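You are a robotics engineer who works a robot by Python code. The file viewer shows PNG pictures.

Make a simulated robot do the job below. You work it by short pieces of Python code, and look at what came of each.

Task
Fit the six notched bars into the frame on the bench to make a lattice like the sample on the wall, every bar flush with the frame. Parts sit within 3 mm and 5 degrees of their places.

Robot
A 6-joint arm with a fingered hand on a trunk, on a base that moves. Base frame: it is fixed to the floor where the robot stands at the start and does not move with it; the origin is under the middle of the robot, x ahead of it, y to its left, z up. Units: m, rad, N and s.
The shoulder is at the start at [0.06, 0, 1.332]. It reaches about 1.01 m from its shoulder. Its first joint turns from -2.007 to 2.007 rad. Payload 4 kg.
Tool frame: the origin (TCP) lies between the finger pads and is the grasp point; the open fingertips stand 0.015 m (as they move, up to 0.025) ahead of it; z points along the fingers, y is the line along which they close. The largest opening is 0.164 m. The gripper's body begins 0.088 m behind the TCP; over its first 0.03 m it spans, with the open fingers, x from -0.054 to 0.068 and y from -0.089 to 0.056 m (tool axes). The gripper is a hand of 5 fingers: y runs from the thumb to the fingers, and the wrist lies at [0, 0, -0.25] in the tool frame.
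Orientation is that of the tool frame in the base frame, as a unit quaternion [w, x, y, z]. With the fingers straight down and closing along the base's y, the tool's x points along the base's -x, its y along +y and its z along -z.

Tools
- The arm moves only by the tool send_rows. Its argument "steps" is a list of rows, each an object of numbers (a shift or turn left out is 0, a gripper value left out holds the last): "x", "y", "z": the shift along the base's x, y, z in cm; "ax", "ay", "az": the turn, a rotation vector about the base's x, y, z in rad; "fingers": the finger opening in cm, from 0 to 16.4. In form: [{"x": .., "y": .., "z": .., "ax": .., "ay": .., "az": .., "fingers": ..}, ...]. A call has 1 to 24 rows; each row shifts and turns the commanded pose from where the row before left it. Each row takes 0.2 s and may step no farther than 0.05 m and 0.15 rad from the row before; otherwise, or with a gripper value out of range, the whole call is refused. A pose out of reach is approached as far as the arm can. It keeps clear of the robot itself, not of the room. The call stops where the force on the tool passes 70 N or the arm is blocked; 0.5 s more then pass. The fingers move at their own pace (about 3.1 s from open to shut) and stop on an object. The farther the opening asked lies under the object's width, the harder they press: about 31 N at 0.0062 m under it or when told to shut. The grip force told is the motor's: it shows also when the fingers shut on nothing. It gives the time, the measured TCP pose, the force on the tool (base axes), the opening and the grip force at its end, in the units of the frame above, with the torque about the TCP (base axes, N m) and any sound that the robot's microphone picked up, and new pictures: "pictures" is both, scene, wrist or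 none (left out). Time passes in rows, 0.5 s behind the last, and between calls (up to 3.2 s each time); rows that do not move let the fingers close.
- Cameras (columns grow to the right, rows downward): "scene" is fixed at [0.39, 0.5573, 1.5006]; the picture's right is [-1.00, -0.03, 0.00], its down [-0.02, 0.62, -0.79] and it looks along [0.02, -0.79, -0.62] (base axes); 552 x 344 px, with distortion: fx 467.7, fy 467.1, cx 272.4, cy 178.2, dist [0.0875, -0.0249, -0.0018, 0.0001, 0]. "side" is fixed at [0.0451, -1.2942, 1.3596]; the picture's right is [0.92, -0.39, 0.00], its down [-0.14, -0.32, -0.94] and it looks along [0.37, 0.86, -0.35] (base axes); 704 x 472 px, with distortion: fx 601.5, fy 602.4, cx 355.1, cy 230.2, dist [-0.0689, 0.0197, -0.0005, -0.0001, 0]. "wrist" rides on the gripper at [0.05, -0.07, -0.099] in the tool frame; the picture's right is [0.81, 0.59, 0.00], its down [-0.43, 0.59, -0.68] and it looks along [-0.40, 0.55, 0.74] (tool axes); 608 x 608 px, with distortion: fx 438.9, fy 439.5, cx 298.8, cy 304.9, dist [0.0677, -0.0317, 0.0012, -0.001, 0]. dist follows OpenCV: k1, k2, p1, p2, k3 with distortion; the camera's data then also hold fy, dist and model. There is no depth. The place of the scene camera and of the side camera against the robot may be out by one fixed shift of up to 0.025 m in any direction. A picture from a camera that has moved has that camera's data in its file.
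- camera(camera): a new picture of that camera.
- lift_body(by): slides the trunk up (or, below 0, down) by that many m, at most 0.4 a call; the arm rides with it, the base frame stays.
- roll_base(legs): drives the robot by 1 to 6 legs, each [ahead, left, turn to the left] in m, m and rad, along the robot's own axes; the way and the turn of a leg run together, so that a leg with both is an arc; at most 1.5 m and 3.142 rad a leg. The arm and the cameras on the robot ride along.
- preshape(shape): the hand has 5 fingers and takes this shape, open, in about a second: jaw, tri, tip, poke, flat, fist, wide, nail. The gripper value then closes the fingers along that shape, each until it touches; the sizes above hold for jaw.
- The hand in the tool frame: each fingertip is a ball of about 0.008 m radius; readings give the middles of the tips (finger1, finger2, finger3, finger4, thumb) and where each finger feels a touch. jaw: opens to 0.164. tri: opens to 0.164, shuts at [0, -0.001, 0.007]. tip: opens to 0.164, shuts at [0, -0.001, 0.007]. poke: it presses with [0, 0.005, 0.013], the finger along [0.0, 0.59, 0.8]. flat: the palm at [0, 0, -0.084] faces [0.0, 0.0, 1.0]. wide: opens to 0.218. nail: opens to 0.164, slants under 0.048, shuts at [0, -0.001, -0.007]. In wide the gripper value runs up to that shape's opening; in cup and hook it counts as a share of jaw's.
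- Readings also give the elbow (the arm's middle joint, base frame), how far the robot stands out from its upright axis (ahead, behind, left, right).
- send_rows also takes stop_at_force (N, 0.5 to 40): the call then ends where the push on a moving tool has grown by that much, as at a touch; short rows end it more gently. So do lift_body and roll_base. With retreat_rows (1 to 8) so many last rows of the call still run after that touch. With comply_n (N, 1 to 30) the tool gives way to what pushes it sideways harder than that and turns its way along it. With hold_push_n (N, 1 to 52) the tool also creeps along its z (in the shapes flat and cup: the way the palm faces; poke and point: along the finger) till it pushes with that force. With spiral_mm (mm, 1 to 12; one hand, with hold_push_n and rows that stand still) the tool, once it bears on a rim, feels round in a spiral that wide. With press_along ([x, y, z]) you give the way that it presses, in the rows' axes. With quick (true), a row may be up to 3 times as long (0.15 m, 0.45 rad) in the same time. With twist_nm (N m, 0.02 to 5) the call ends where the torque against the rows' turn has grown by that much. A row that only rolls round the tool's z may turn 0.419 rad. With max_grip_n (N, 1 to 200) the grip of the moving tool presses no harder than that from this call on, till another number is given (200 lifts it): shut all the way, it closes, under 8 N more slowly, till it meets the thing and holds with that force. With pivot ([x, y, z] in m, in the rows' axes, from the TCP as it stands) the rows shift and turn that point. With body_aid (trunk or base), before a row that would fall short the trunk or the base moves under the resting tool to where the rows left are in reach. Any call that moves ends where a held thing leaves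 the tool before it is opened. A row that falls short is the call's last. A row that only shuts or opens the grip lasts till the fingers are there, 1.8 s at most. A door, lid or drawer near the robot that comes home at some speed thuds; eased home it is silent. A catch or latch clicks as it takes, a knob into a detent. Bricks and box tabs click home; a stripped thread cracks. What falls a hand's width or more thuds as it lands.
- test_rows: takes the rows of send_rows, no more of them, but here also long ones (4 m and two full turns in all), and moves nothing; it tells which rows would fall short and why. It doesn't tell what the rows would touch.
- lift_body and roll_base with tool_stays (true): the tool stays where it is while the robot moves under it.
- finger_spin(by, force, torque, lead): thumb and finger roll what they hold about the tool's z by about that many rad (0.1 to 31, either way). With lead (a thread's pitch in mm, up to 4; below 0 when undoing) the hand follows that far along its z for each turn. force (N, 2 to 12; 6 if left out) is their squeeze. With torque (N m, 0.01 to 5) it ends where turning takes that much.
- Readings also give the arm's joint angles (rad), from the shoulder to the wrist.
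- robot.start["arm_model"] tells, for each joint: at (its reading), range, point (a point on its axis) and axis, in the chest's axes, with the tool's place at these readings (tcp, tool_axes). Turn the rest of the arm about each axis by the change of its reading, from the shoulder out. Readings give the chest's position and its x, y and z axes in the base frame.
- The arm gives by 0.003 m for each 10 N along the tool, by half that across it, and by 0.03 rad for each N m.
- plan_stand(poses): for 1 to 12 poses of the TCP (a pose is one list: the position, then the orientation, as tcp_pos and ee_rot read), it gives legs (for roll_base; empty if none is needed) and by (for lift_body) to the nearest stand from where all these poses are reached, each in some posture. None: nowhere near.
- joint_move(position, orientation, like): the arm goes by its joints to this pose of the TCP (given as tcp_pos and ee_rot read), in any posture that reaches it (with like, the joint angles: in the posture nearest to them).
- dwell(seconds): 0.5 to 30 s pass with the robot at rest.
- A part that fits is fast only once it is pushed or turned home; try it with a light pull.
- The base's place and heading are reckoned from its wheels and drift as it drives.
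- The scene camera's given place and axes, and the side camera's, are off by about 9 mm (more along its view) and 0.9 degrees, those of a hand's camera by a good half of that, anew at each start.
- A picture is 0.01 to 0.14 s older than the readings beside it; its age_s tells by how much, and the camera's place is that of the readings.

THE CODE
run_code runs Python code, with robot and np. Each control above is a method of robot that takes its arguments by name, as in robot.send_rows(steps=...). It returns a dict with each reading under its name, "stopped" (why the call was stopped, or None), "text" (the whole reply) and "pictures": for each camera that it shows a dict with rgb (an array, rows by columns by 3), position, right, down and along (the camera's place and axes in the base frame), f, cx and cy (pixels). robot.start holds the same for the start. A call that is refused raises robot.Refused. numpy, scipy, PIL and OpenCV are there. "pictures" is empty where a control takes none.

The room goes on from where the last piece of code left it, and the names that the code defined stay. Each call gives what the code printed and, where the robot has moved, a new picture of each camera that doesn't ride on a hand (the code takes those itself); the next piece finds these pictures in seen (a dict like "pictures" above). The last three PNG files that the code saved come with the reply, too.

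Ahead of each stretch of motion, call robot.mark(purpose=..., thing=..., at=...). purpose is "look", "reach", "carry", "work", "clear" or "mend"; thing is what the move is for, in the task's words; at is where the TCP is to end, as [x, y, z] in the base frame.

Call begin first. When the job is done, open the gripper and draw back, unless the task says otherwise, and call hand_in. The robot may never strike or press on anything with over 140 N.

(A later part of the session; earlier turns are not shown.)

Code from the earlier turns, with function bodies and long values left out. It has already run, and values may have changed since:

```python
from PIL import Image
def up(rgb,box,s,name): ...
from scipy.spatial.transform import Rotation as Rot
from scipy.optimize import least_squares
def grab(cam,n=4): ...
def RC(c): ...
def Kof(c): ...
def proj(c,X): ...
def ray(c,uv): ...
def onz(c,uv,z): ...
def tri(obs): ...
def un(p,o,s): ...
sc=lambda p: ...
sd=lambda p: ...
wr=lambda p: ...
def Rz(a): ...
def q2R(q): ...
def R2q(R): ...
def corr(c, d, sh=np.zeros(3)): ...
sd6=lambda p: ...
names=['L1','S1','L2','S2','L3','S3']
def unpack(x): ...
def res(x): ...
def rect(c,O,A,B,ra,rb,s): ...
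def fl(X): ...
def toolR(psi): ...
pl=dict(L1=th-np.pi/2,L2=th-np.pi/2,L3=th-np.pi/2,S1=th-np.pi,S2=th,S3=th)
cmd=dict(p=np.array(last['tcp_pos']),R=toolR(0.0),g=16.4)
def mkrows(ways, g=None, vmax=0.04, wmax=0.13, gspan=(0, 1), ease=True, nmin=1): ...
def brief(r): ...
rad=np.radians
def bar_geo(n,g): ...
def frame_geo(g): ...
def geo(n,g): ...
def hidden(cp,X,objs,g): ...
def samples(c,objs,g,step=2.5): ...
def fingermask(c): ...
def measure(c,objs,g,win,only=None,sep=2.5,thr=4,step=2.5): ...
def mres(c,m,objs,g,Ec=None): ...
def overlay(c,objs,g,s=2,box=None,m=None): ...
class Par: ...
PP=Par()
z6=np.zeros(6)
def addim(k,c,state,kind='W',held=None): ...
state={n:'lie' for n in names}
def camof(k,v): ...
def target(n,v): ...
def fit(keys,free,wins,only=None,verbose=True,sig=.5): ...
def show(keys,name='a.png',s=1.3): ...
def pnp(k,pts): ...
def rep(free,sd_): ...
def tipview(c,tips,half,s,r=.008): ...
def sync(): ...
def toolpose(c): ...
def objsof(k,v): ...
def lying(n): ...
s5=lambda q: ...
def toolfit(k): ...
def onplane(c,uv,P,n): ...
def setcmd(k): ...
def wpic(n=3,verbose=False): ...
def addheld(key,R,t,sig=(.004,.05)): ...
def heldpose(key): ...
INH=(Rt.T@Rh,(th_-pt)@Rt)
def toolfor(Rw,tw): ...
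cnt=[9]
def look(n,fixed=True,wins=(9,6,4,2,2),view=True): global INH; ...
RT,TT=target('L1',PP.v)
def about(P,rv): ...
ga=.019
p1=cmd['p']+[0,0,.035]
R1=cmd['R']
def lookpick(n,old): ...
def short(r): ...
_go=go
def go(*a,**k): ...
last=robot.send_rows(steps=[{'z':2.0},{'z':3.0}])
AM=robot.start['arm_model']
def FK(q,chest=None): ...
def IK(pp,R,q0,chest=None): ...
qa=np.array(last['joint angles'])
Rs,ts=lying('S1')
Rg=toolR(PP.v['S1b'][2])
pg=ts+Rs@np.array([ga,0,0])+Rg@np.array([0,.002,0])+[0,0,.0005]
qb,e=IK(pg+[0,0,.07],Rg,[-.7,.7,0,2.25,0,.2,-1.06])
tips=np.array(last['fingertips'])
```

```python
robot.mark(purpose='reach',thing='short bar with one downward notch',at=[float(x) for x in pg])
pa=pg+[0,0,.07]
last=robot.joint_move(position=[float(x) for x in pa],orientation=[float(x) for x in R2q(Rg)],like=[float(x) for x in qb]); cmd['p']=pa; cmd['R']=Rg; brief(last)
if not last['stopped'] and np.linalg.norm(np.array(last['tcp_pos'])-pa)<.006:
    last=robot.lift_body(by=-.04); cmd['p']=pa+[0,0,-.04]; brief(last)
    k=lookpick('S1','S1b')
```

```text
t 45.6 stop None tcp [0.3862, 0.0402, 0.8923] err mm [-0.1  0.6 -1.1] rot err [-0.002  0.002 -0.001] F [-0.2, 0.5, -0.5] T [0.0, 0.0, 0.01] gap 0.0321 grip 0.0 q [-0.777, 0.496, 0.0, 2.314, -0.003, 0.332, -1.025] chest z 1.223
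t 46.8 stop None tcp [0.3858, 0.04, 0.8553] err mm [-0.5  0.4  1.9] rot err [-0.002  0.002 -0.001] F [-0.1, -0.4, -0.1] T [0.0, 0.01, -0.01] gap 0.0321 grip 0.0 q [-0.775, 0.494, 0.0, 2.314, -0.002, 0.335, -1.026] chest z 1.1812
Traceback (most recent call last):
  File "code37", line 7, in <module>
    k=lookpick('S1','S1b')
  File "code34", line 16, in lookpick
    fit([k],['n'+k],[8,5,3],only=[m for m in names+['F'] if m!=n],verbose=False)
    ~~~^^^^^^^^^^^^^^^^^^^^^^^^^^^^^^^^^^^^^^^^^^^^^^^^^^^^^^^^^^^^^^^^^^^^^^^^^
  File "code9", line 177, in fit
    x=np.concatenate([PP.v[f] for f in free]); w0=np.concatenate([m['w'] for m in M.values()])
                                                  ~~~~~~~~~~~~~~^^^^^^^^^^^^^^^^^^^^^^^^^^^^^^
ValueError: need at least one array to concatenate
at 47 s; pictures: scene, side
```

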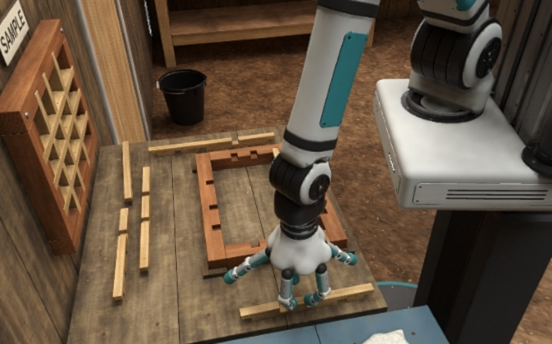

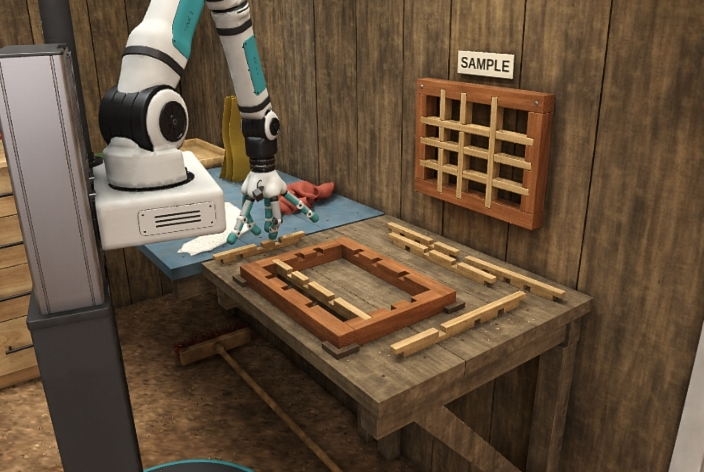

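```python
state['S1']='lieb'
def lookpick(n):
    old=n+state[n][3:]
    i=cnt[0]; cnt[0]+=1; w=wpic(); k='W%d'%i; tag='_%d'%i
    PP.add(n+tag,PP.v[old],.01); state[n]='lie'+tag
    addim(k,w,state); PP.pr['n'+k]=(z6,np.array([.0006]*3+[.002]*3))
    try: fit([k],['n'+k],[8,5,3],only=[m for m in names+['F'] if m!=n],verbose=False)
    except ValueError: pass
    fit([k],[n+tag],[12,8,5,3],only=[n],verbose=False); fit([k],[n+tag,'n'+k],[3,2])
    print('still',w['still'],'n',np.round(PP.v['n'+k]*1e3,1),n,PP.v[n+tag],'was',PP.v[old])
    setcmd(k); Rb,tb=lying(n); print('tips in bar frame',np.round((w['tips']@cmd['R'].T+cmd['p']-tb)@Rb*1e3,1))
    show([k],'a.png',1.6); return k
k=lookpick('S1')
def checkF():
    i=cnt[0]; cnt[0]+=1; ks=[]
    for cam,k in(('scene','S'),('side','D')):
        c=grab(cam,4); addim(k+str(i),c,state,k); del c['fm']; c['fm']=fingermask(c); ks.append(k+str(i))
    F=PP.v['F'].copy(); fit(ks,['F'],[2,2,1.5],only=['F'],verbose=False); print('frame shift',np.round((PP.v['F']-F)*1e3,2)); PP.v['F']=F
    return ks
checkF()
```

```text
win 3 {'W19': (574, 0.23)}
win 2 {'W19': (573, 0.24)}
still (8, 0.02) n [-0.   0.5 -0.5 -0.6 -0.4 -1.4] S1 [0.3698 0.0375 0.2562] was [0.3683 0.0332 0.236 ]
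tips in bar frame [[-92.6 -34.1  37.7]
 [  2.9  16.9  24.7]
 [ 31.3  15.5  24.8]
 [129.4 -40.9  41.8]
 [ 16.3 -27.2  24.1]]
frame shift [-0.02  0.08 -0.02 -0.19]
at 47 s; pictures: a.png
```

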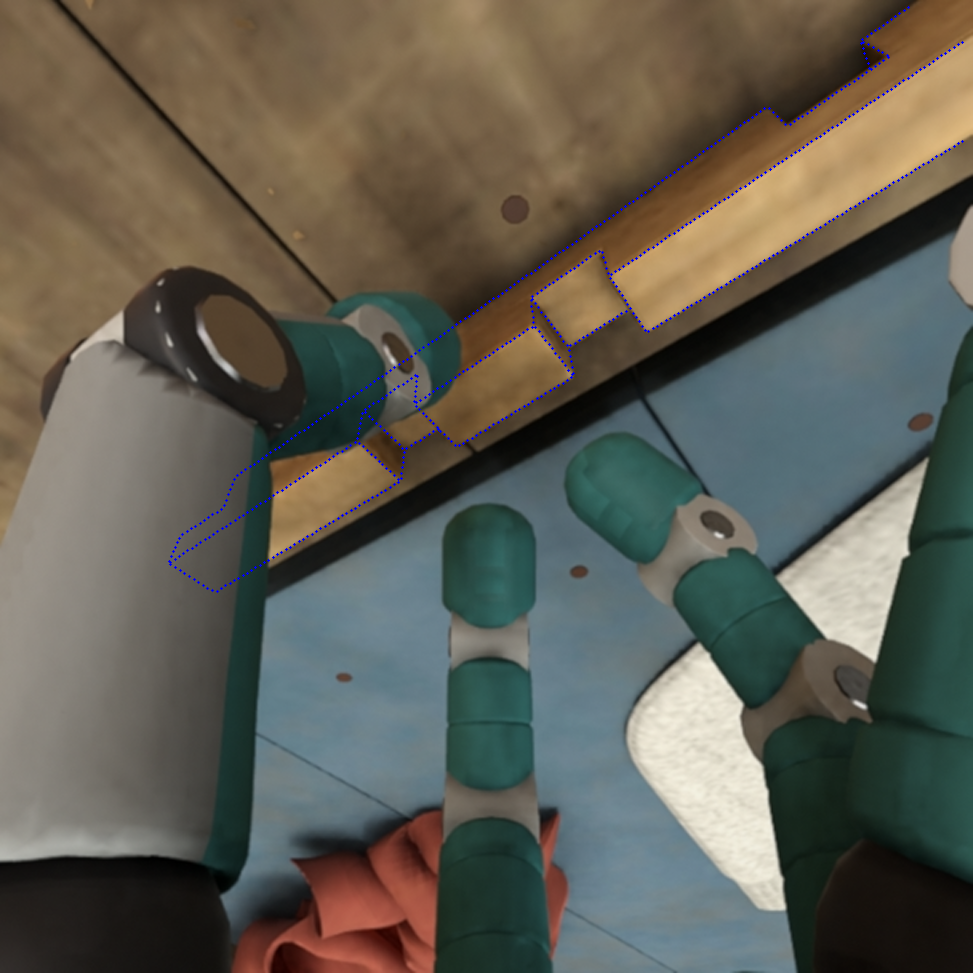

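```python
def pick(n,ga,flip,thing,grip=5.5,dz=.0008,tilt=0.):
    global last,INH
    Rb,tb=lying(n); Rg=toolR(PP.v[n+state[n][3:]][2]+(np.pi if flip else 0))
    pg=tb+Rb@np.array([ga,0,0])+Rg@np.array([0,.002,0])+[0,0,dz]
    if tilt:
        Rr=Rot.from_rotvec(Rg[:,0]*tilt).as_matrix(); c0=pg+Rg@np.array([0,-.002,.0068]); pg=c0+Rr@(pg-c0); Rg=Rr@Rg
    robot.mark(purpose='reach',thing=thing,at=[float(x) for x in pg])
    go([(pg+[0,0,.016],Rg),(pg,Rg)],vmax=.008,kw=dict(stop_at_force=5))
    if last['stopped']: raise RuntimeError('stopped on the way down')
    last=robot.send_rows(steps=[{'fingers':0},{}],max_grip_n=grip); cmd['g']=0; brief(last); print(last['fingertips'])
    INH=(Rg.T@Rb,(tb-pg)@Rg); st=state[n]; state[n]=None
    return look(n,fixed=False)
thing='short bar with one downward notch'
ks=pick('S1',.019,False,thing)
```

```text
t 48.5 stop None tcp [0.3856, 0.0437, 0.8234] err mm [-2.1 -0.5 -0.3] rot err [-0.001  0.004 -0.002] F [-0.1, 0.2, -0.2] T [0.03, -0.01, -0.01] gap 0.0321 grip 0.1 q [-0.782, 0.59, 0.0, 2.281, 0.009, 0.272, -1.052] chest z 1.1812
    {"joints allow a turn about the tool's z of": [4.014, -1.92]}
t 50.0 stop None tcp [0.3855, 0.0437, 0.8234] err mm [-2.2 -0.5 -0.3] rot err [-0.001  0.004 -0.002] F [-0.1, 0.2, -1.3] T [-0.02, 0.01, 0.0] gap 0.0153 grip 5.2 q [-0.782, 0.588, 0.0, 2.283, 0.009, 0.271, -1.052] chest z 1.1812
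    {'mean force': [-0.2, 0.23, -0.01], 'touch': [None, [0.0081, 0.007, 0.0069], [-0.0076, 0.0071, 0.0058], None, [-0.0004, -0.0092, 0.0073]], "joints allow a turn about the tool's z of": [4.014, -1.92]}
[[0.1036, -0.0341, -0.0038], [0.0078, 0.0131, 0.0056], [-0.0078, 0.0132, 0.0062], [-0.1062, -0.034, -0.005], [0.0001, -0.0145, 0.0066]]
Traceback (most recent call last):
  File "code39", line 15, in <module>
    ks=pick('S1',.019,False,thing)
  File "code39", line 13, in pick
    return look(n,fixed=False)
  File "code26", line 26, in look
    fit(ks,['n'+ks[0]],[8,5,3],only=['F'],verbose=False)
    ~~~^^^^^^^^^^^^^^^^^^^^^^^^^^^^^^^^^^^^^^^^^^^^^^^^^
  File "code9", line 177, in fit
    x=np.concatenate([PP.v[f] for f in free]); w0=np.concatenate([m['w'] for m in M.values()])
                                                  ~~~~~~~~~~~~~~^^^^^^^^^^^^^^^^^^^^^^^^^^^^^^
ValueError: need at least one array to concatenate
at 50 s; pictures: scene, side
```

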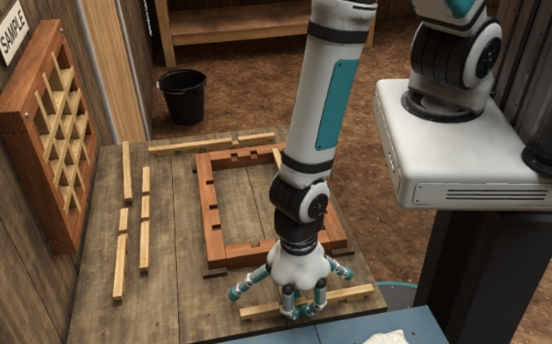

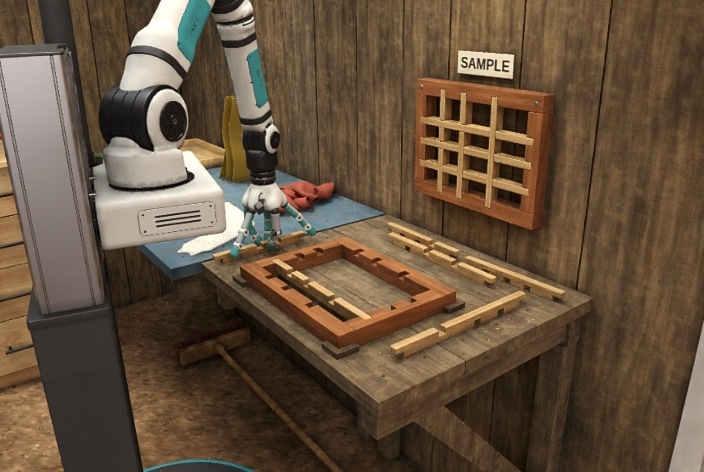

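```python
def look(n,fixed=True,wins=(9,6,4,2,2),view=True):
    global INH
    i=cnt[0]; cnt[0]+=1; w=wpic(); ks=['W%d'%i]; hk='h%d'%i
    st=dict(state); st[n]=hk; Rt,pt=toolpose(w); addheld(hk,Rt@INH[0],pt+Rt@INH[1])
    addim(ks[0],w,st); PP.pr['n'+ks[0]]=(z6,np.array([.001]*3+[.003]*3))
    try: fit(ks,['n'+ks[0]],[8,5,3],only=['F'],verbose=False)
    except ValueError: pass
    Rt,pt=toolfit(ks[0]); addheld(hk,Rt@INH[0],pt+Rt@INH[1],(.002,.03))
    sd1=fit(ks,[hk],wins,only=[n],verbose=False)
    RT,TT=target(n,PP.v)
    def tell(tag,sd1):
        Rh,th=heldpose(hk); L=PP.v['g'][13 if n[0]=='L' else 14]/2-.009
        e=[((th+Rh@np.array([a,0,0]))-TT)@RT-[a,0,0] for a in(-L,L)]
        print(tag,'ends (along,side,up) mm',np.round(e[0]*1e3,2),np.round(e[1]*1e3,2),'rot',np.round(Rot.from_matrix(RT.T@Rh).as_rotvec(),4),'sd',np.round(sd1[hk]*1e3,2))
        return np.array(e)
    e=tell('wrist',sd1)
    if fixed:
        for cam,k in(('scene','S'),('side','D')):
            c=grab(cam,4); addim(k+str(i),c,st,k); del c['fm']; c['fm']=fingermask(c); ks.append(k+str(i))
        sd1=fit(ks,[hk,'n'+ks[0]],[3,2,2],only=[n,'F'],verbose=False); fit(ks,[hk,'n'+ks[0]],[1.5],only=[n,'F']); e=tell('all  ',sd1)
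    Rt,pt=toolfit(ks[0]); Rh,th=heldpose(hk); INH=(Rt.T@Rh,(th-pt)@Rt); cmd['e']=e
    print('still',w['still'],'n',np.round(PP.v['n'+ks[0]]*1e3,1),'in hand t',np.round(INH[1]*1e3,1),'R',np.round(INH[0][:,0],4),np.round(INH[0][:,2],4))
    setcmd(ks[0])
    if view:
        show([ks[0]],'a.png',1.5)
        if fixed:
            Image.fromarray(np.hstack([overlay(camof(ks[1],PP.v),objsof(ks[1],PP.v),PP.v['g'],4,(180,120,360,290)),overlay(camof(ks[2],PP.v),objsof(ks[2],PP.v),PP.v['g'],4,(225,190,475,360))])).save('b.png')
    return ks
ks=look('S1',fixed=False,view=False)
def levelR(R):
    x=R[:,0]; return toolR(np.arctan2(-x[1],-x[0]))
def carry(n,thing,via=None,h=.033,keepR=False):
    global RT,TT
    RT,TT=target(n,PP.v); pe,Re=toolfor(RT,TT+[0,0,h]); pf,_=toolfor(RT,TT)
    robot.mark(purpose='carry',thing=thing,at=[float(x) for x in pf])
    d=pe-cmd['p']; d[2]=0; d/=np.linalg.norm(d)
    Rm=Rot.from_rotvec(Rot.from_matrix(Re@cmd['R'].T).as_rotvec()*.92).as_matrix()@cmd['R']
    ways=[(cmd['p']+[0,0,.02],cmd['R']),(cmd['p']+d*.015+[0,0,.055],cmd['R'])]+(via or [])+[(pe-d*.015+[0,0,.017],Rm),(pe,Re)]
    rows=mkrows(ways,vmax=.03); print(len(rows),robot.test_rows(steps=rows[:24])['text'].split('\n')[0])
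    go(ways,vmax=.03); print(last['fingertips'])
    return look(n)
ks=carry('S1',thing)
```

```text
wrist ends (along,side,up) mm [-26.29 206.93 -12.96] [-26.34 211.61 -11.61] rot [ 0.0265 -0.0057  0.0207] sd [0.04 0.06 0.08 2.55 1.76 1.1 ]
still (4, 0.044) n [0. 0. 0. 0. 0. 0.] in hand t [18.  -0.8 -0.3] R [-1.     -0.0019 -0.0083] [ 0.0083 -0.0259 -0.9996]
10 every row is in reach
t 52.5 stop None tcp [0.4602, -0.1527, 0.8676] err mm [0.2 1.6 0.2] rot err [0.001 0.001 0.003] F [0.3, 0.5, -0.5] T [-0.01, -0.01, -0.01] gap 0.0142 grip 5.4 q [-0.209, 0.414, 0.0, 2.396, -0.07, 0.337, -1.531] chest z 1.181
    {'touch': [None, [0.0086, 0.0056, 0.0073], [-0.0088, 0.0068, 0.0075], None, [0.0002, -0.0102, 0.0072]], "joints allow a turn about the tool's z of": [4.538, -1.396]}
[[0.0958, -0.0309, 0.0021], [0.0093, 0.0114, 0.0061], [-0.0088, 0.0119, 0.0069], [-0.0914, -0.0304, 0.0042], [0.0005, -0.0159, 0.007]]
wrist ends (along,side,up) mm [-0.58 -4.07 31.52] [-0.61 -0.48 33.37] rot [-0.0099 -0.0083  0.0158] sd [0.03 0.11 0.17 2.96 2.79 1.62]
win 1.5 {'W23': (802, 0.22), 'S23': (331, 0.12), 'D23': (397, 0.12)}
all   ends (along,side,up) mm [-0.62 -4.58 32.43] [-0.66 -0.42 33.19] rot [-0.0101 -0.0034  0.0184] sd [0.14 0.13 0.12 3.15 1.83 1.34]
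still (4, 0.025) n [-0.5 -1.5  0.2 -0.5  0.2 -0.4] in hand t [18.1 -1.6  0.2] R [-0.9999  0.0113 -0.0125] [ 0.0123 -0.0126 -0.9998]
at 52 s; pictures: scene, side, a.png, b.png
```

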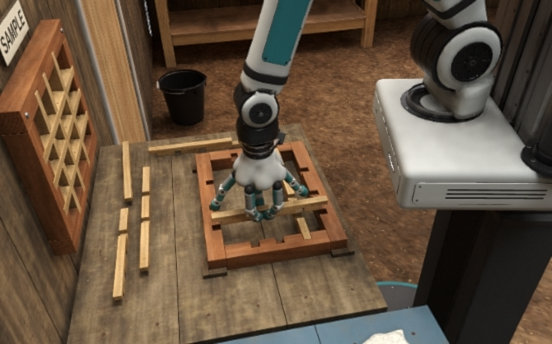

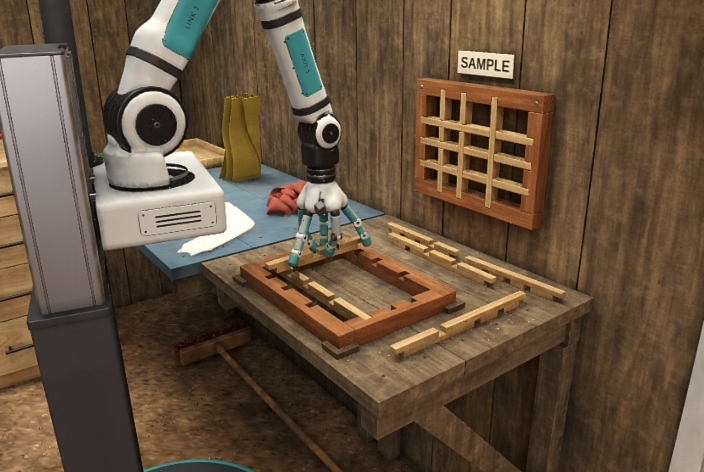

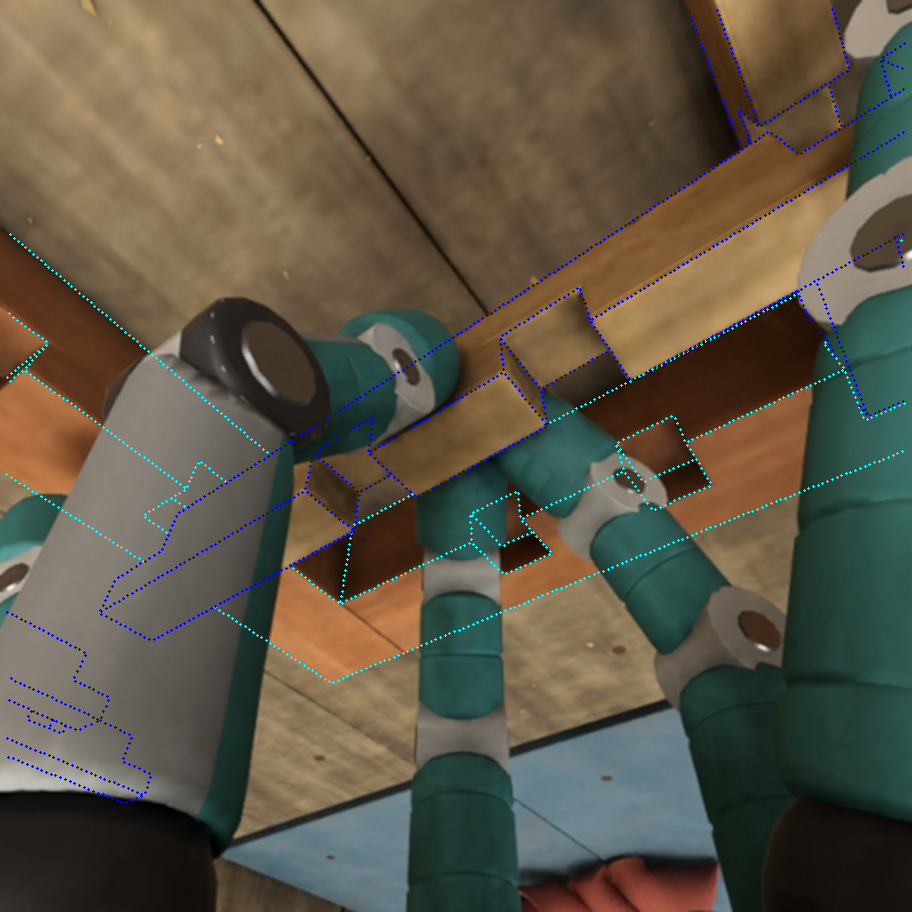

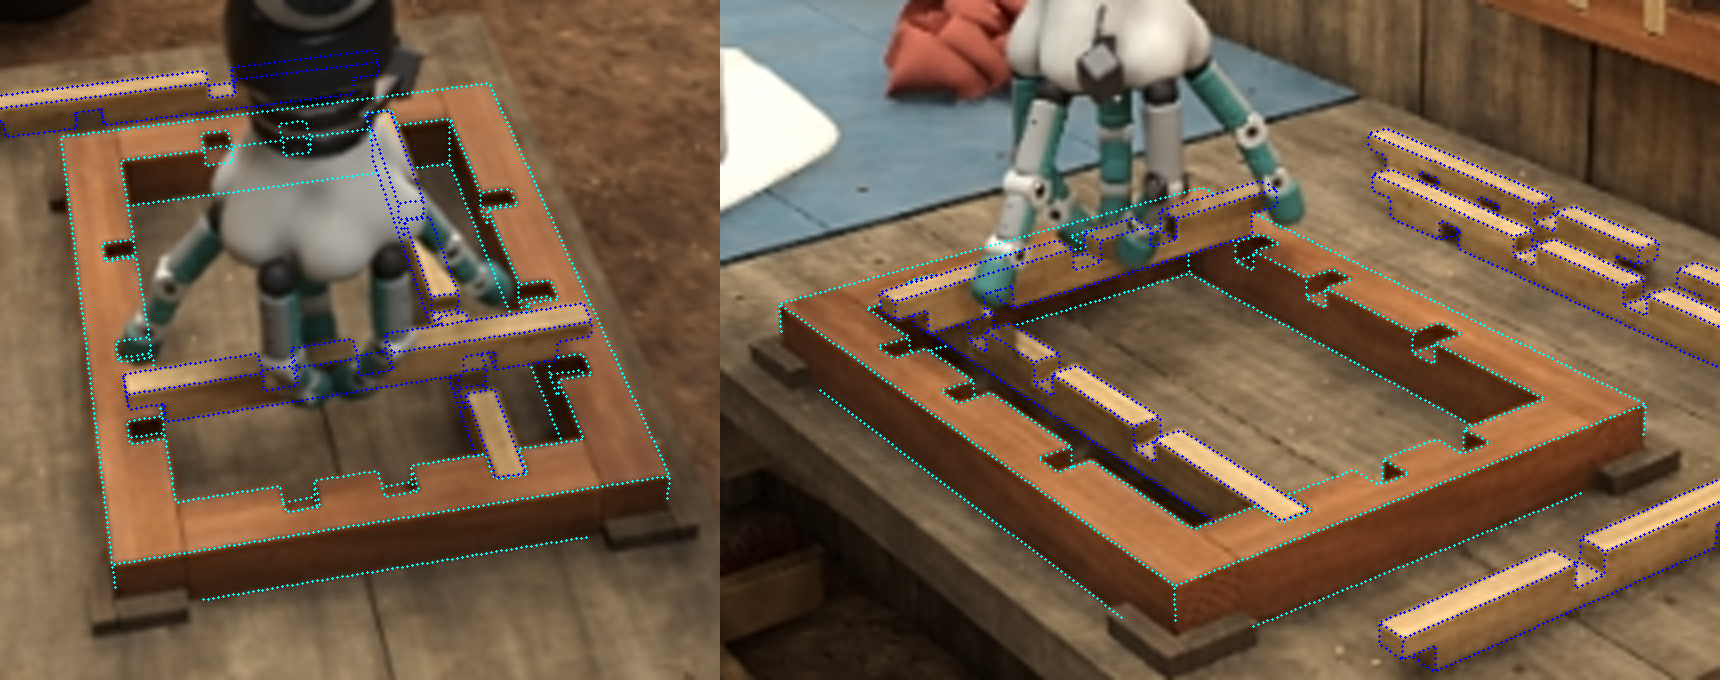

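```python
def lower(n,h,gain=1.,force=4,vmax=.004,mid=None):
    pe,Re=toolfor(RT,TT+[0,0,h])
    if gain!=1:
        Re=Rot.from_rotvec(Rot.from_matrix(Re@cmd['R'].T).as_rotvec()*gain).as_matrix()@cmd['R']; pe=TT+[0,0,h]-Re@INH[1]
    ways=[(pe,Re)] if mid is None else [(pe+[0,0,mid-h],Re),(pe,Re)]
    go(ways,vmax=vmax,nmin=2,kw=dict(stop_at_force=force) if force else {})
    return look(n)
def brief(r):
    R=q2R(r['ee_rot']); e=Rot.from_matrix(R@cmd['R'].T).as_rotvec()
    print('t',r['t'],'stop',(r['stopped'] or '')[:60],'tcp',r['tcp_pos'],'err mm',np.round((np.array(r['tcp_pos'])-cmd['p'])*1e3,1),'rot err',np.round(e,3),'F',r['wrist_force'],'T',r['wrist_torque'],'gap',r['finger_gap'],'grip',r['grasp_force'],'q',r['joint angles'],'chest z',r['chest position'][2])
    known=['stopped','text','t','tcp_pos','ee_rot','wrist_force','wrist_torque','finger_gap','grasp_force','shape','fingertips','joint angles','elbow','trunk travel left (down, up)','robot x, y, heading','stands out','chest position','chest axes','pictures']
    ex={k:v for k,v in r.items() if k not in known and not k.startswith('joints allow') and not k.startswith('stopped')}
    if ex: print('   ',ex)
ks=lower('S1',.0262)
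```

```text
t 53.4 stop  tcp [0.461, -0.1504, 0.8622] err mm [1.  3.3 1.2] rot err [-0.004 -0.005  0.004] F [0.1, 0.7, -0.7] T [-0.01, -0.02, 0.0] gap 0.0142 grip 5.4 q [-0.213, 0.436, 0.0, 2.389, -0.054, 0.323, -1.529] chest z 1.181
    {'touch': [None, [0.0092, 0.006, 0.0066], [-0.009, 0.006, 0.007], None, [-0.0004, -0.0096, 0.007]]}
wrist ends (along,side,up) mm [ 0.21  0.56 25.02] [ 0.2   0.47 27.19] rot [-0.0057 -0.0096 -0.0004] sd [0.03 0.09 0.13 2.9  2.31 1.46]
win 1.5 {'W24': (899, 0.22), 'S24': (337, 0.12), 'D24': (361, 0.1)}
all   ends (along,side,up) mm [ 0.15 -0.13 25.93] [ 0.15  0.36 27.12] rot [-0.0052 -0.0053  0.0022] sd [0.13 0.15 0.13 3.07 1.82 1.42]
still (4, 0.023) n [-0.5 -1.  -0.9  0.4 -2.3 -0.2] in hand t [18.1 -1.5  0.3] R [-0.9998  0.0109 -0.0142] [ 0.0141 -0.0121 -0.9998]
at 53 s; pictures: scene, side, a.png, b.png
```

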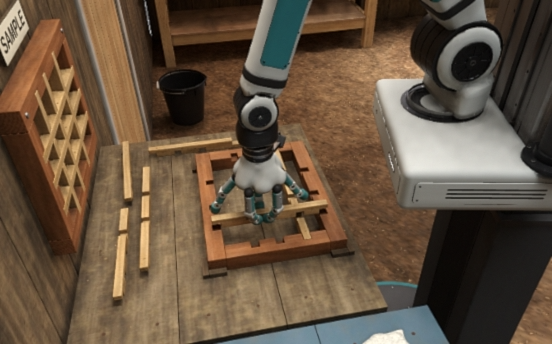

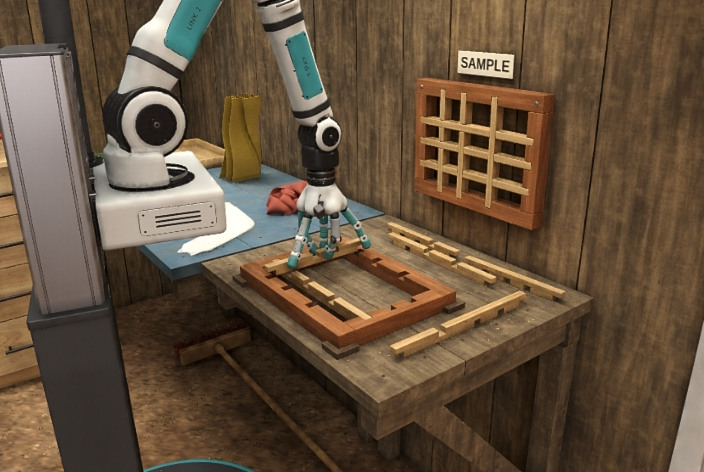

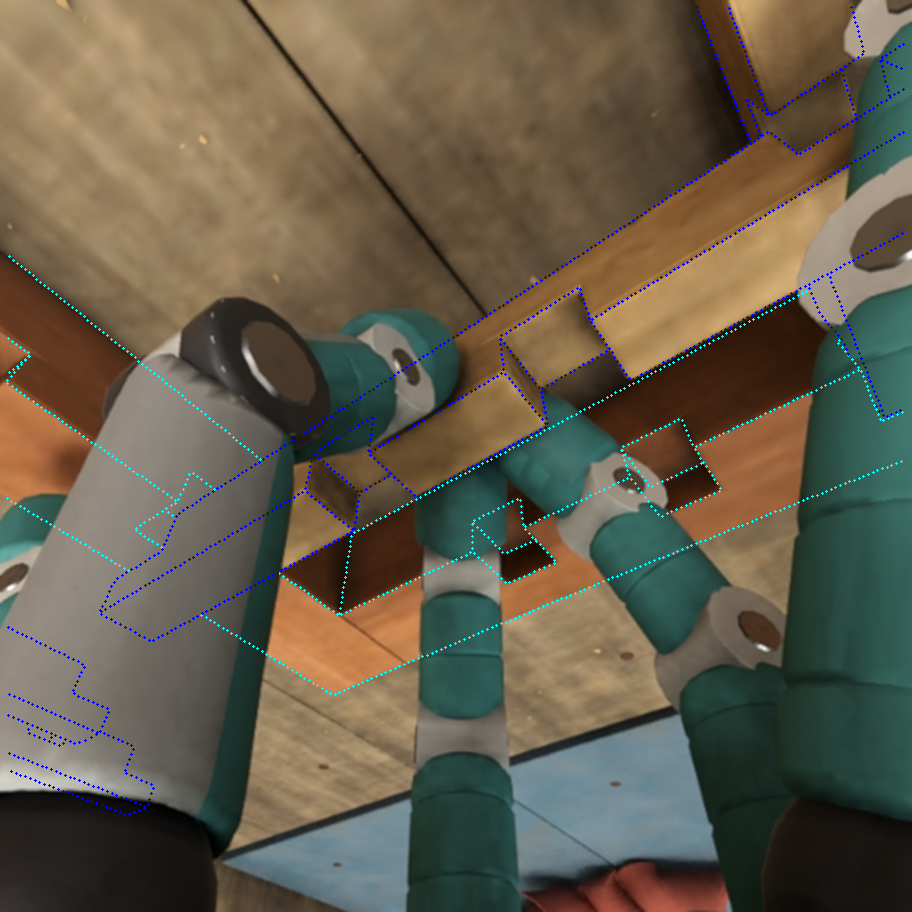

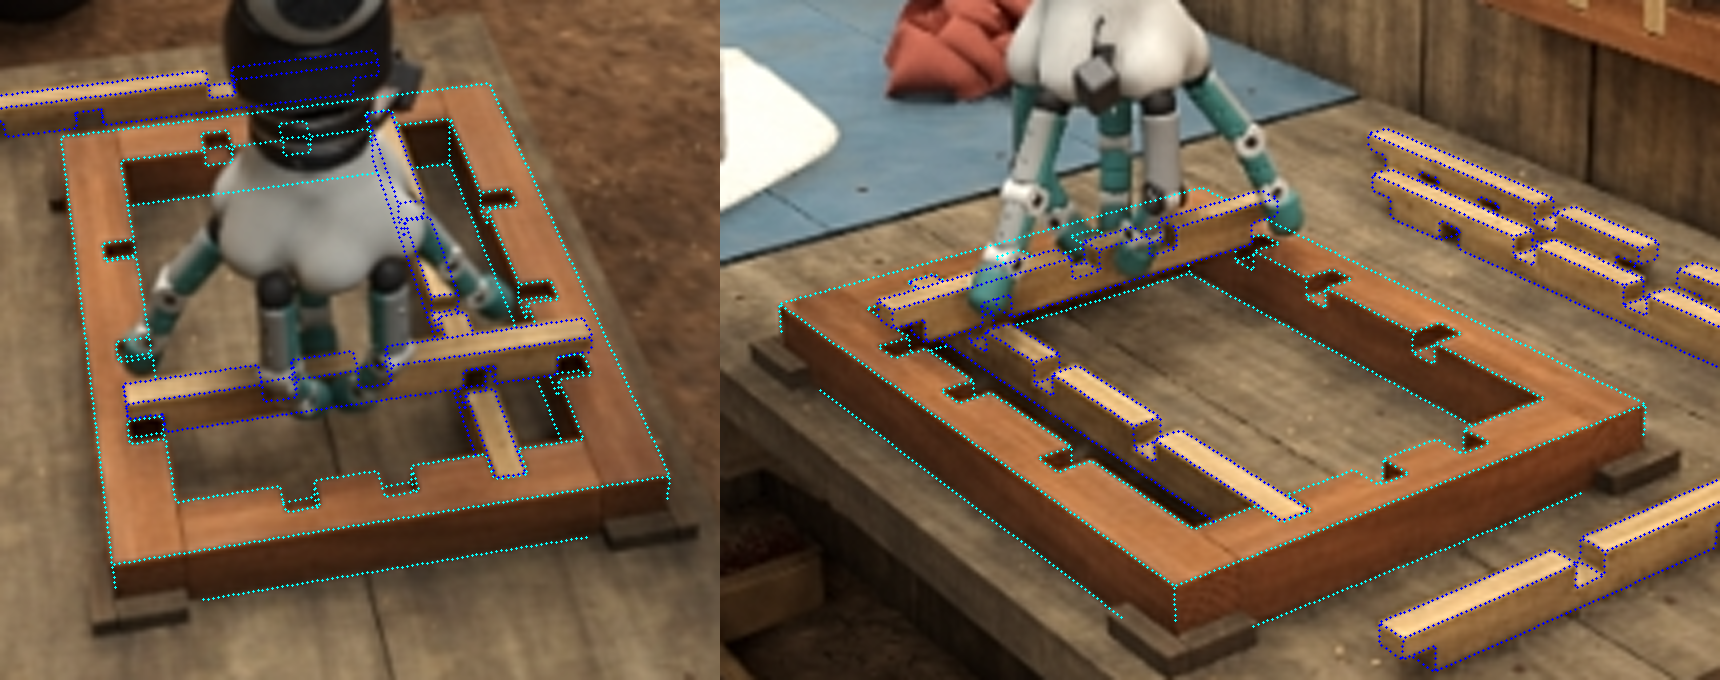

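```python
ks=lower('S1',.0145,gain=.5,force=4)
```

```text
t 54.7 stop  tcp [0.4608, -0.1519, 0.8501] err mm [0.8 1.8 0.7] rot err [-0.002 -0.004  0.003] F [-0.1, -0.1, -0.7] T [0.03, 0.01, 0.02] gap 0.0142 grip 5.8 q [-0.213, 0.476, 0.0, 2.381, -0.059, 0.293, -1.524] chest z 1.181
    {'touch': [None, [0.0083, 0.0064, 0.0081], [-0.0093, 0.0062, 0.0077], None, [0.0001, -0.0097, 0.0062]]}
wrist ends (along,side,up) mm [ 0.83  0.45 13.42] [ 0.83 -0.34 14.7 ] rot [ 0.0071 -0.0056 -0.0034] sd [0.04 0.11 0.16 3.04 2.6  1.62]
win 1.5 {'W25': (853, 0.22), 'S25': (341, 0.12), 'D25': (367, 0.11)}
all   ends (along,side,up) mm [ 0.83 -0.52 14.77] [ 0.83 -0.01 14.2 ] rot [0.0072 0.0025 0.0022] sd [0.12 0.15 0.13 3.26 1.92 1.5 ]
still (4, 0.023) n [-0.5 -0.9 -1.5  0.2 -1.2  1. ] in hand t [18.1 -1.7  0. ] R [-0.9999  0.0093 -0.0077] [ 0.0075 -0.0236 -0.9997]
at 55 s; pictures: scene, side, a.png, b.png
```

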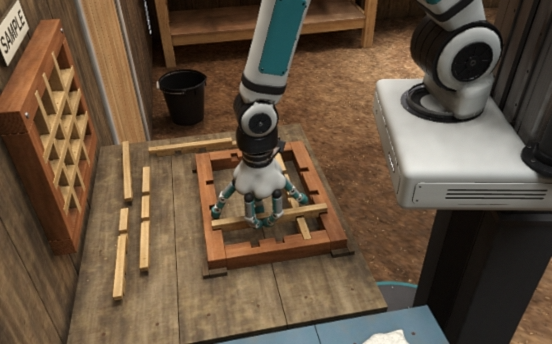

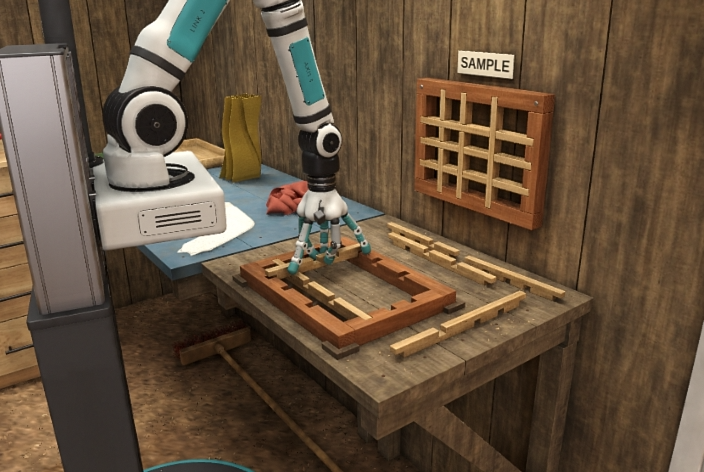

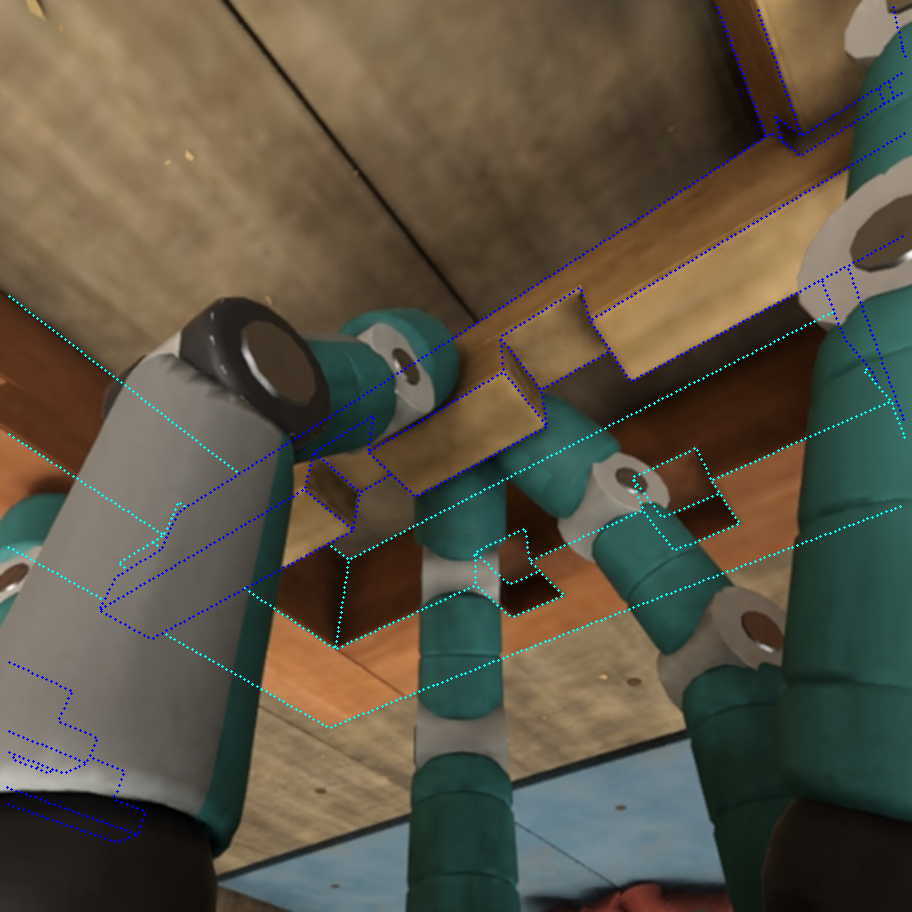

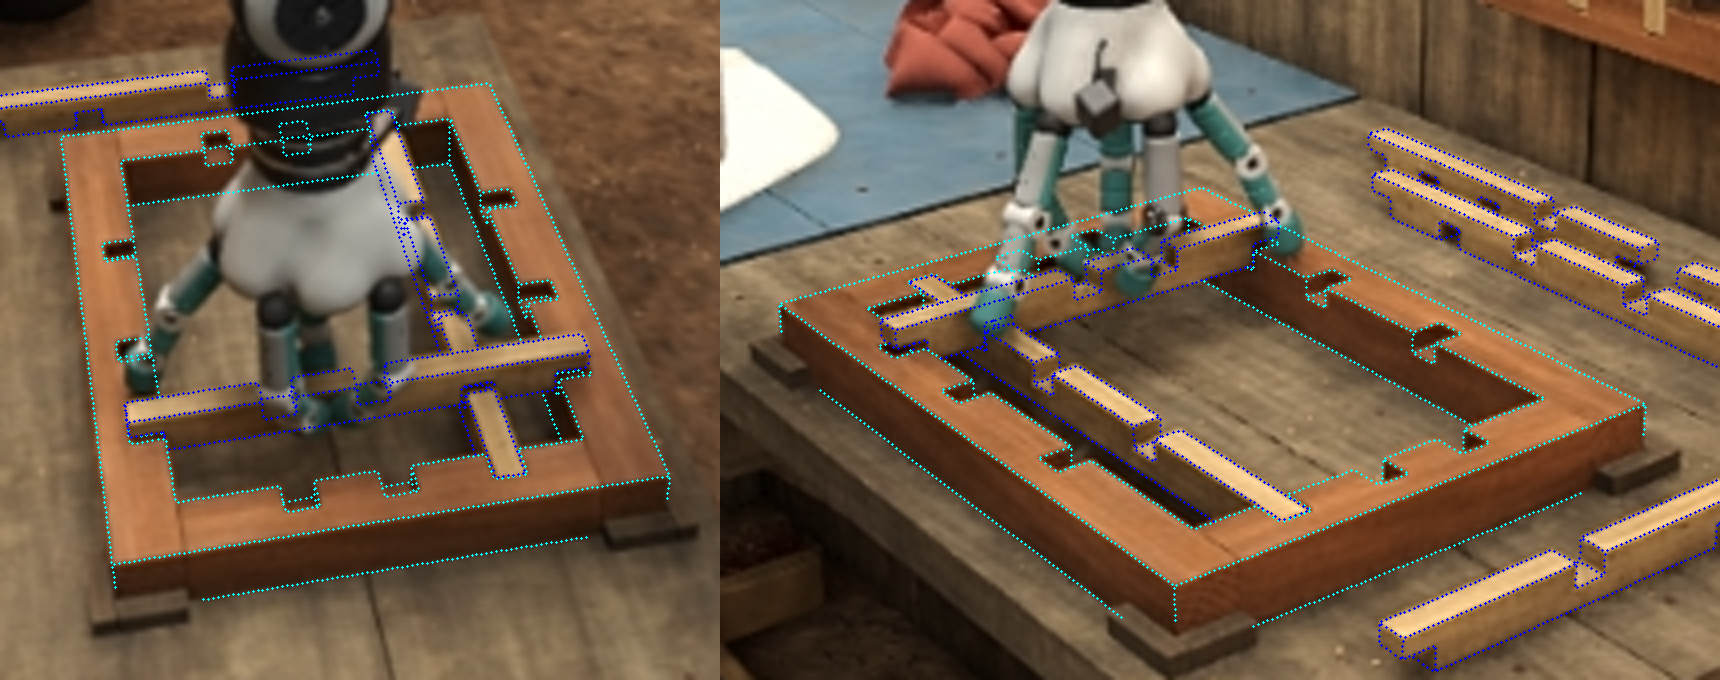

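```python
ks=lower('S1',-.001,gain=.5,force=7,vmax=.003,mid=.0125); print(last['fingertips'])
```

```text
t 56.3 stop stopped in row 5: the force on the tool changed by as much a tcp [0.4608, -0.1515, 0.8461] err mm [ 0.9  2.  12.4] rot err [ 0.001 -0.015 -0.007] F [-1.0, 0.2, 1.8] T [0.02, -0.16, 0.02] gap 0.0142 grip 5.9 q [-0.216, 0.485, 0.0, 2.388, -0.086, 0.267, -1.485] chest z 1.181
    {'touch': [None, [0.0087, 0.0062, 0.0065], [-0.0092, 0.0061, 0.0073], [-0.0924, -0.0304, 0.009], [0.0003, -0.0103, 0.0066]]}
t: 56.3
tcp_pos: [0.4608, -0.1515, 0.8461]
ee_rot: [0.004, -0.108, 0.994, -0.011]
wrist_force: [-1.0, 0.2, 1.8]
wrist_torque: [0.02, -0.16, 0.02]
finger_gap: 0.0142
grasp_force: 5.9
shape: tri
fingertips: [[0.0958, -0.0309, 0.0021], [0.0095, 0.0117, 0.0071], [-0.0094, 0.0122, 0.0063], [-0.0922, -0.0295, 0.0039], [0.0005, -0.0159, 0.007]]
touch: [-, [0.0087, 0.0062, 0.0065], [-0.0092, 0.0061, 0.0073], [-0.0924, -0.0304, 0.009], [0.0003, -0.0103, 0.0066]]
joint angles: [-0.216, 0.485, 0.0, 2.388, -0.086, 0.267, -1.485]
elbow: [0.318, -0.1762, 1.4758]
joints allow a turn about the tool's z of: [4.538, -1.396]
trunk travel left (down, up): [-0.71, 0.28]
robot x, y, heading: [0.061, -0.223, 0.002]
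stands out: [0.506, 0.333, 0.312, 0.313]
chest position: [0.0624, -0.2199, 1.181]
chest axes: [[1.0, 0.0013, -0.001], [-0.0013, 1.0, -0.0012], [0.001, 0.0012, 1.0]]
stopped in row 5: the force on the tool changed by as much as was asked; the commanded pose now lies on the row's line, as far along as the tool got
wrist ends (along,side,up) mm [-0.07  0.8   6.34] [-0.16 -0.08 12.62] rot [ 0.0036 -0.0277 -0.0038] sd [0.04 0.11 0.16 2.83 2.52 1.56]
win 1.5 {'W26': (848, 0.21), 'S26': (342, 0.11), 'D26': (372, 0.11)}
all   ends (along,side,up) mm [-0.13  0.16  7.28] [-0.19  0.15 12.31] rot [ 0.0029 -0.0222 -0.    ] sd [0.11 0.15 0.13 3.01 1.81 1.45]
still (4, 0.015) n [-1.1 -1.  -1.   1.  -0.9 -0.1] in hand t [18.2 -1.9  0.2] R [-0.9997  0.0155 -0.0197] [ 0.0193 -0.0262 -0.9995]
[[0.0958, -0.0309, 0.0021], [0.0095, 0.0117, 0.0071], [-0.0094, 0.0122, 0.0063], [-0.0922, -0.0295, 0.0039], [0.0005, -0.0159, 0.007]]
at 56 s; pictures: scene, side, a.png, b.png
```

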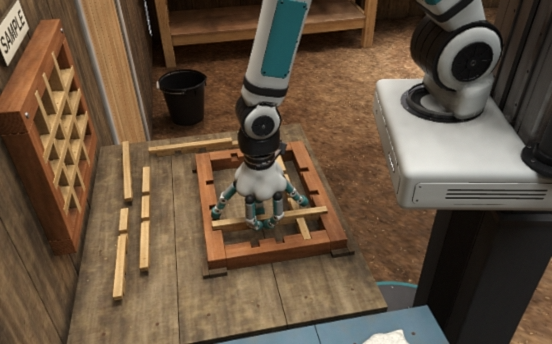

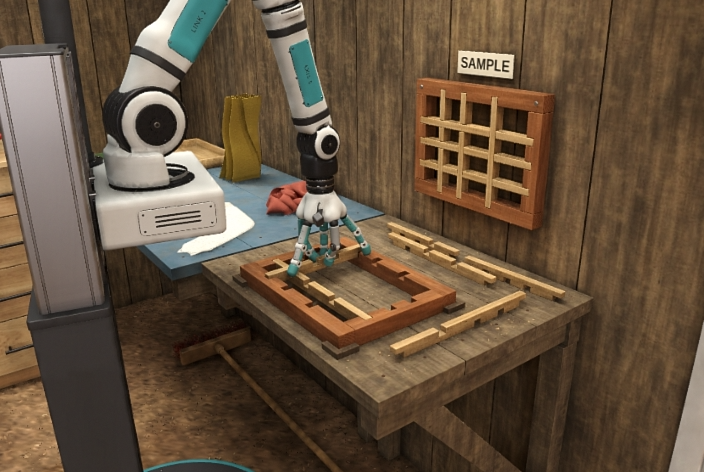

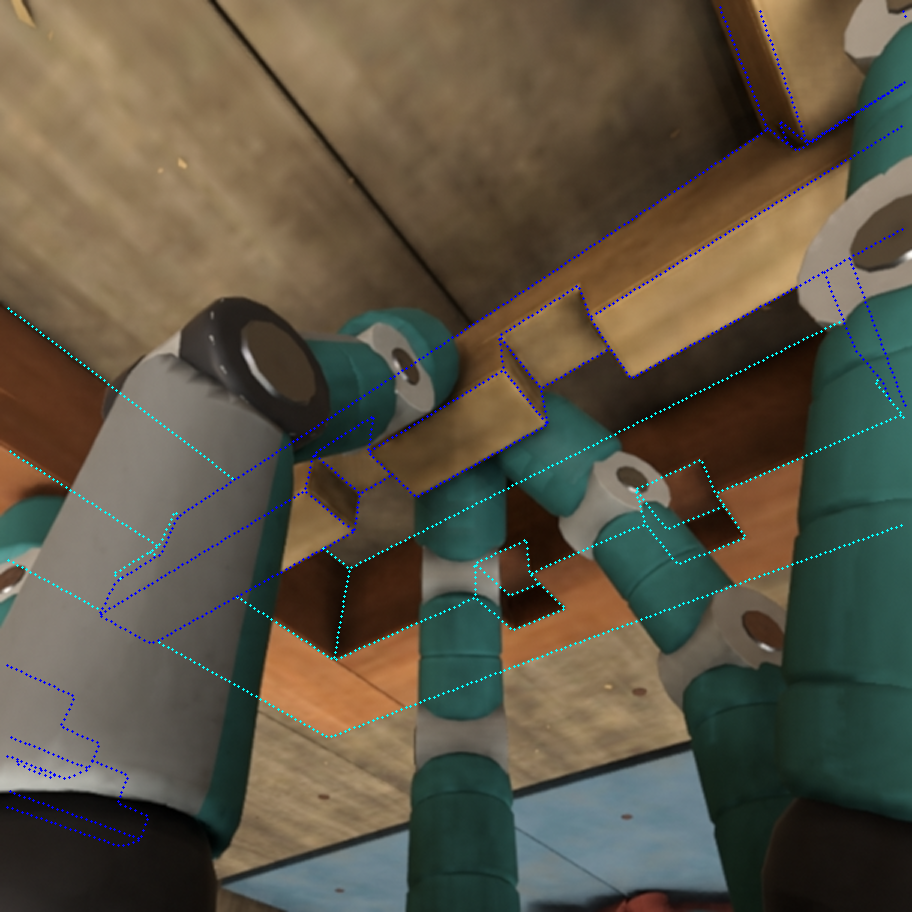

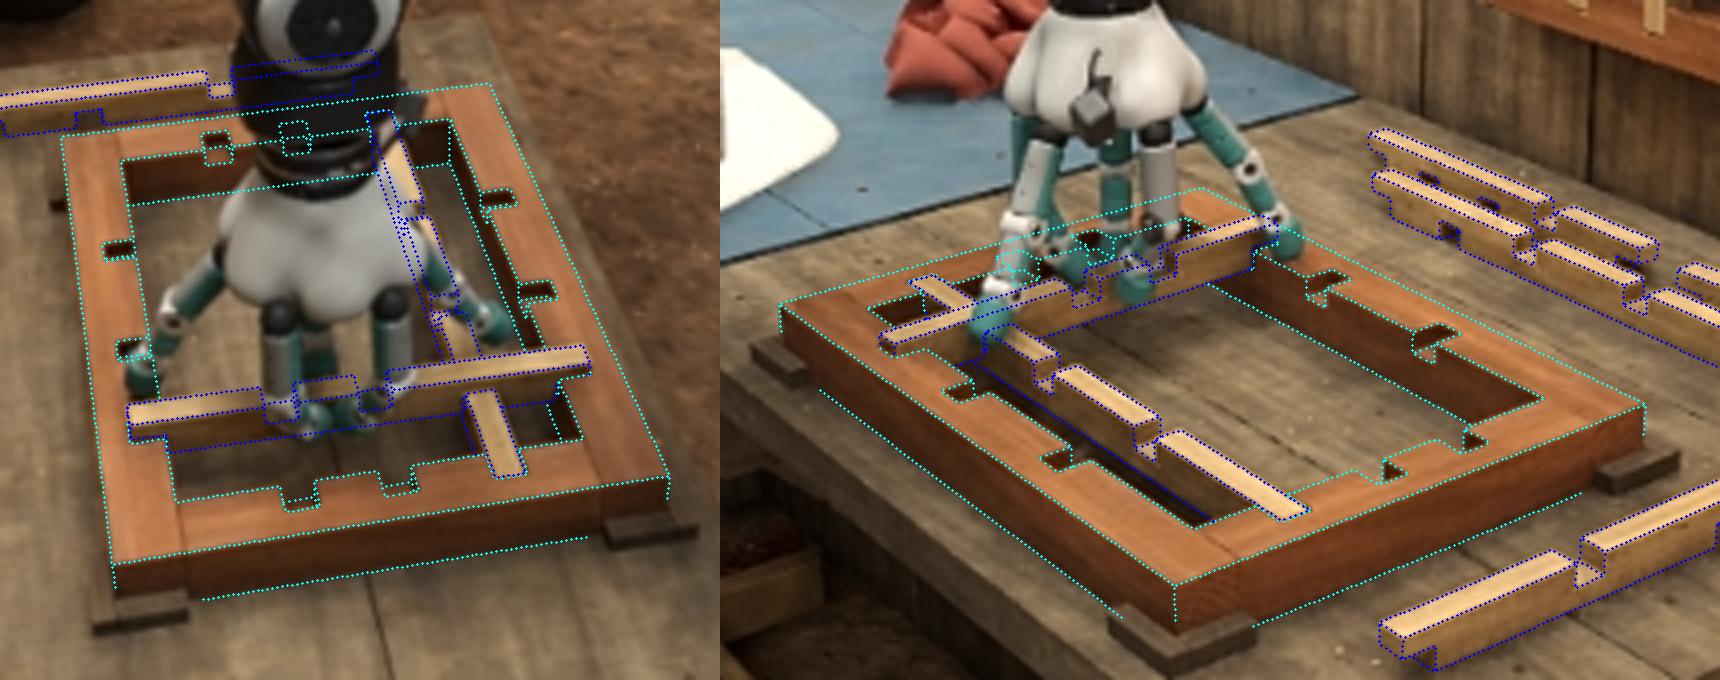

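```python
last=robot.send_rows(steps=[{},{},{},{}],max_grip_n=2); brief(last); print(last['fingertips'])
ks=look('S1')
```

```text
t 58.1 stop  tcp [0.459, -0.1512, 0.8446] err mm [-0.9  2.1 -0.3] rot err [0.007 0.018 0.001] F [0.4, 0.0, -0.8] T [0.02, -0.01, 0.01] gap 0.0141 grip 1.9 q [-0.206, 0.492, 0.0, 2.375, -0.042, 0.286, -1.539] chest z 1.181
    {'mean force': [-0.48, 0.06, 0.49], 'touch': [None, [0.0091, 0.0063, 0.0068], [-0.0098, 0.0061, 0.007], None, [-0.0002, -0.0103, 0.0074]]}
[[0.1039, -0.0337, -0.0035], [0.0085, 0.0132, 0.0072], [-0.0087, 0.0133, 0.0065], [-0.1054, -0.0341, -0.0027], [0.0005, -0.0159, 0.007]]
wrist ends (along,side,up) mm [-0.4   1.27  2.44] [-0.64 -0.89 12.72] rot [-0.011  -0.0453 -0.0098] sd [0.04 0.11 0.16 2.85 2.63 1.71]
win 1.5 {'W27': (908, 0.21), 'S27': (338, 0.13), 'D27': (373, 0.11)}
all   ends (along,side,up) mm [-0.47  0.55  3.47] [-0.64 -0.63 12.34] rot [-0.0107 -0.0391 -0.0054] sd [0.11 0.15 0.13 3.02 1.92 1.52]
still (4, 0.019) n [-0.7 -0.4 -1.3  0.5 -1.5 -1.1] in hand t [18.3 -1.2  1.3] R [-0.9986  0.01   -0.0528] [ 0.0528 -0.002  -0.9986]
at 58 s; pictures: scene, side, a.png, b.png
```

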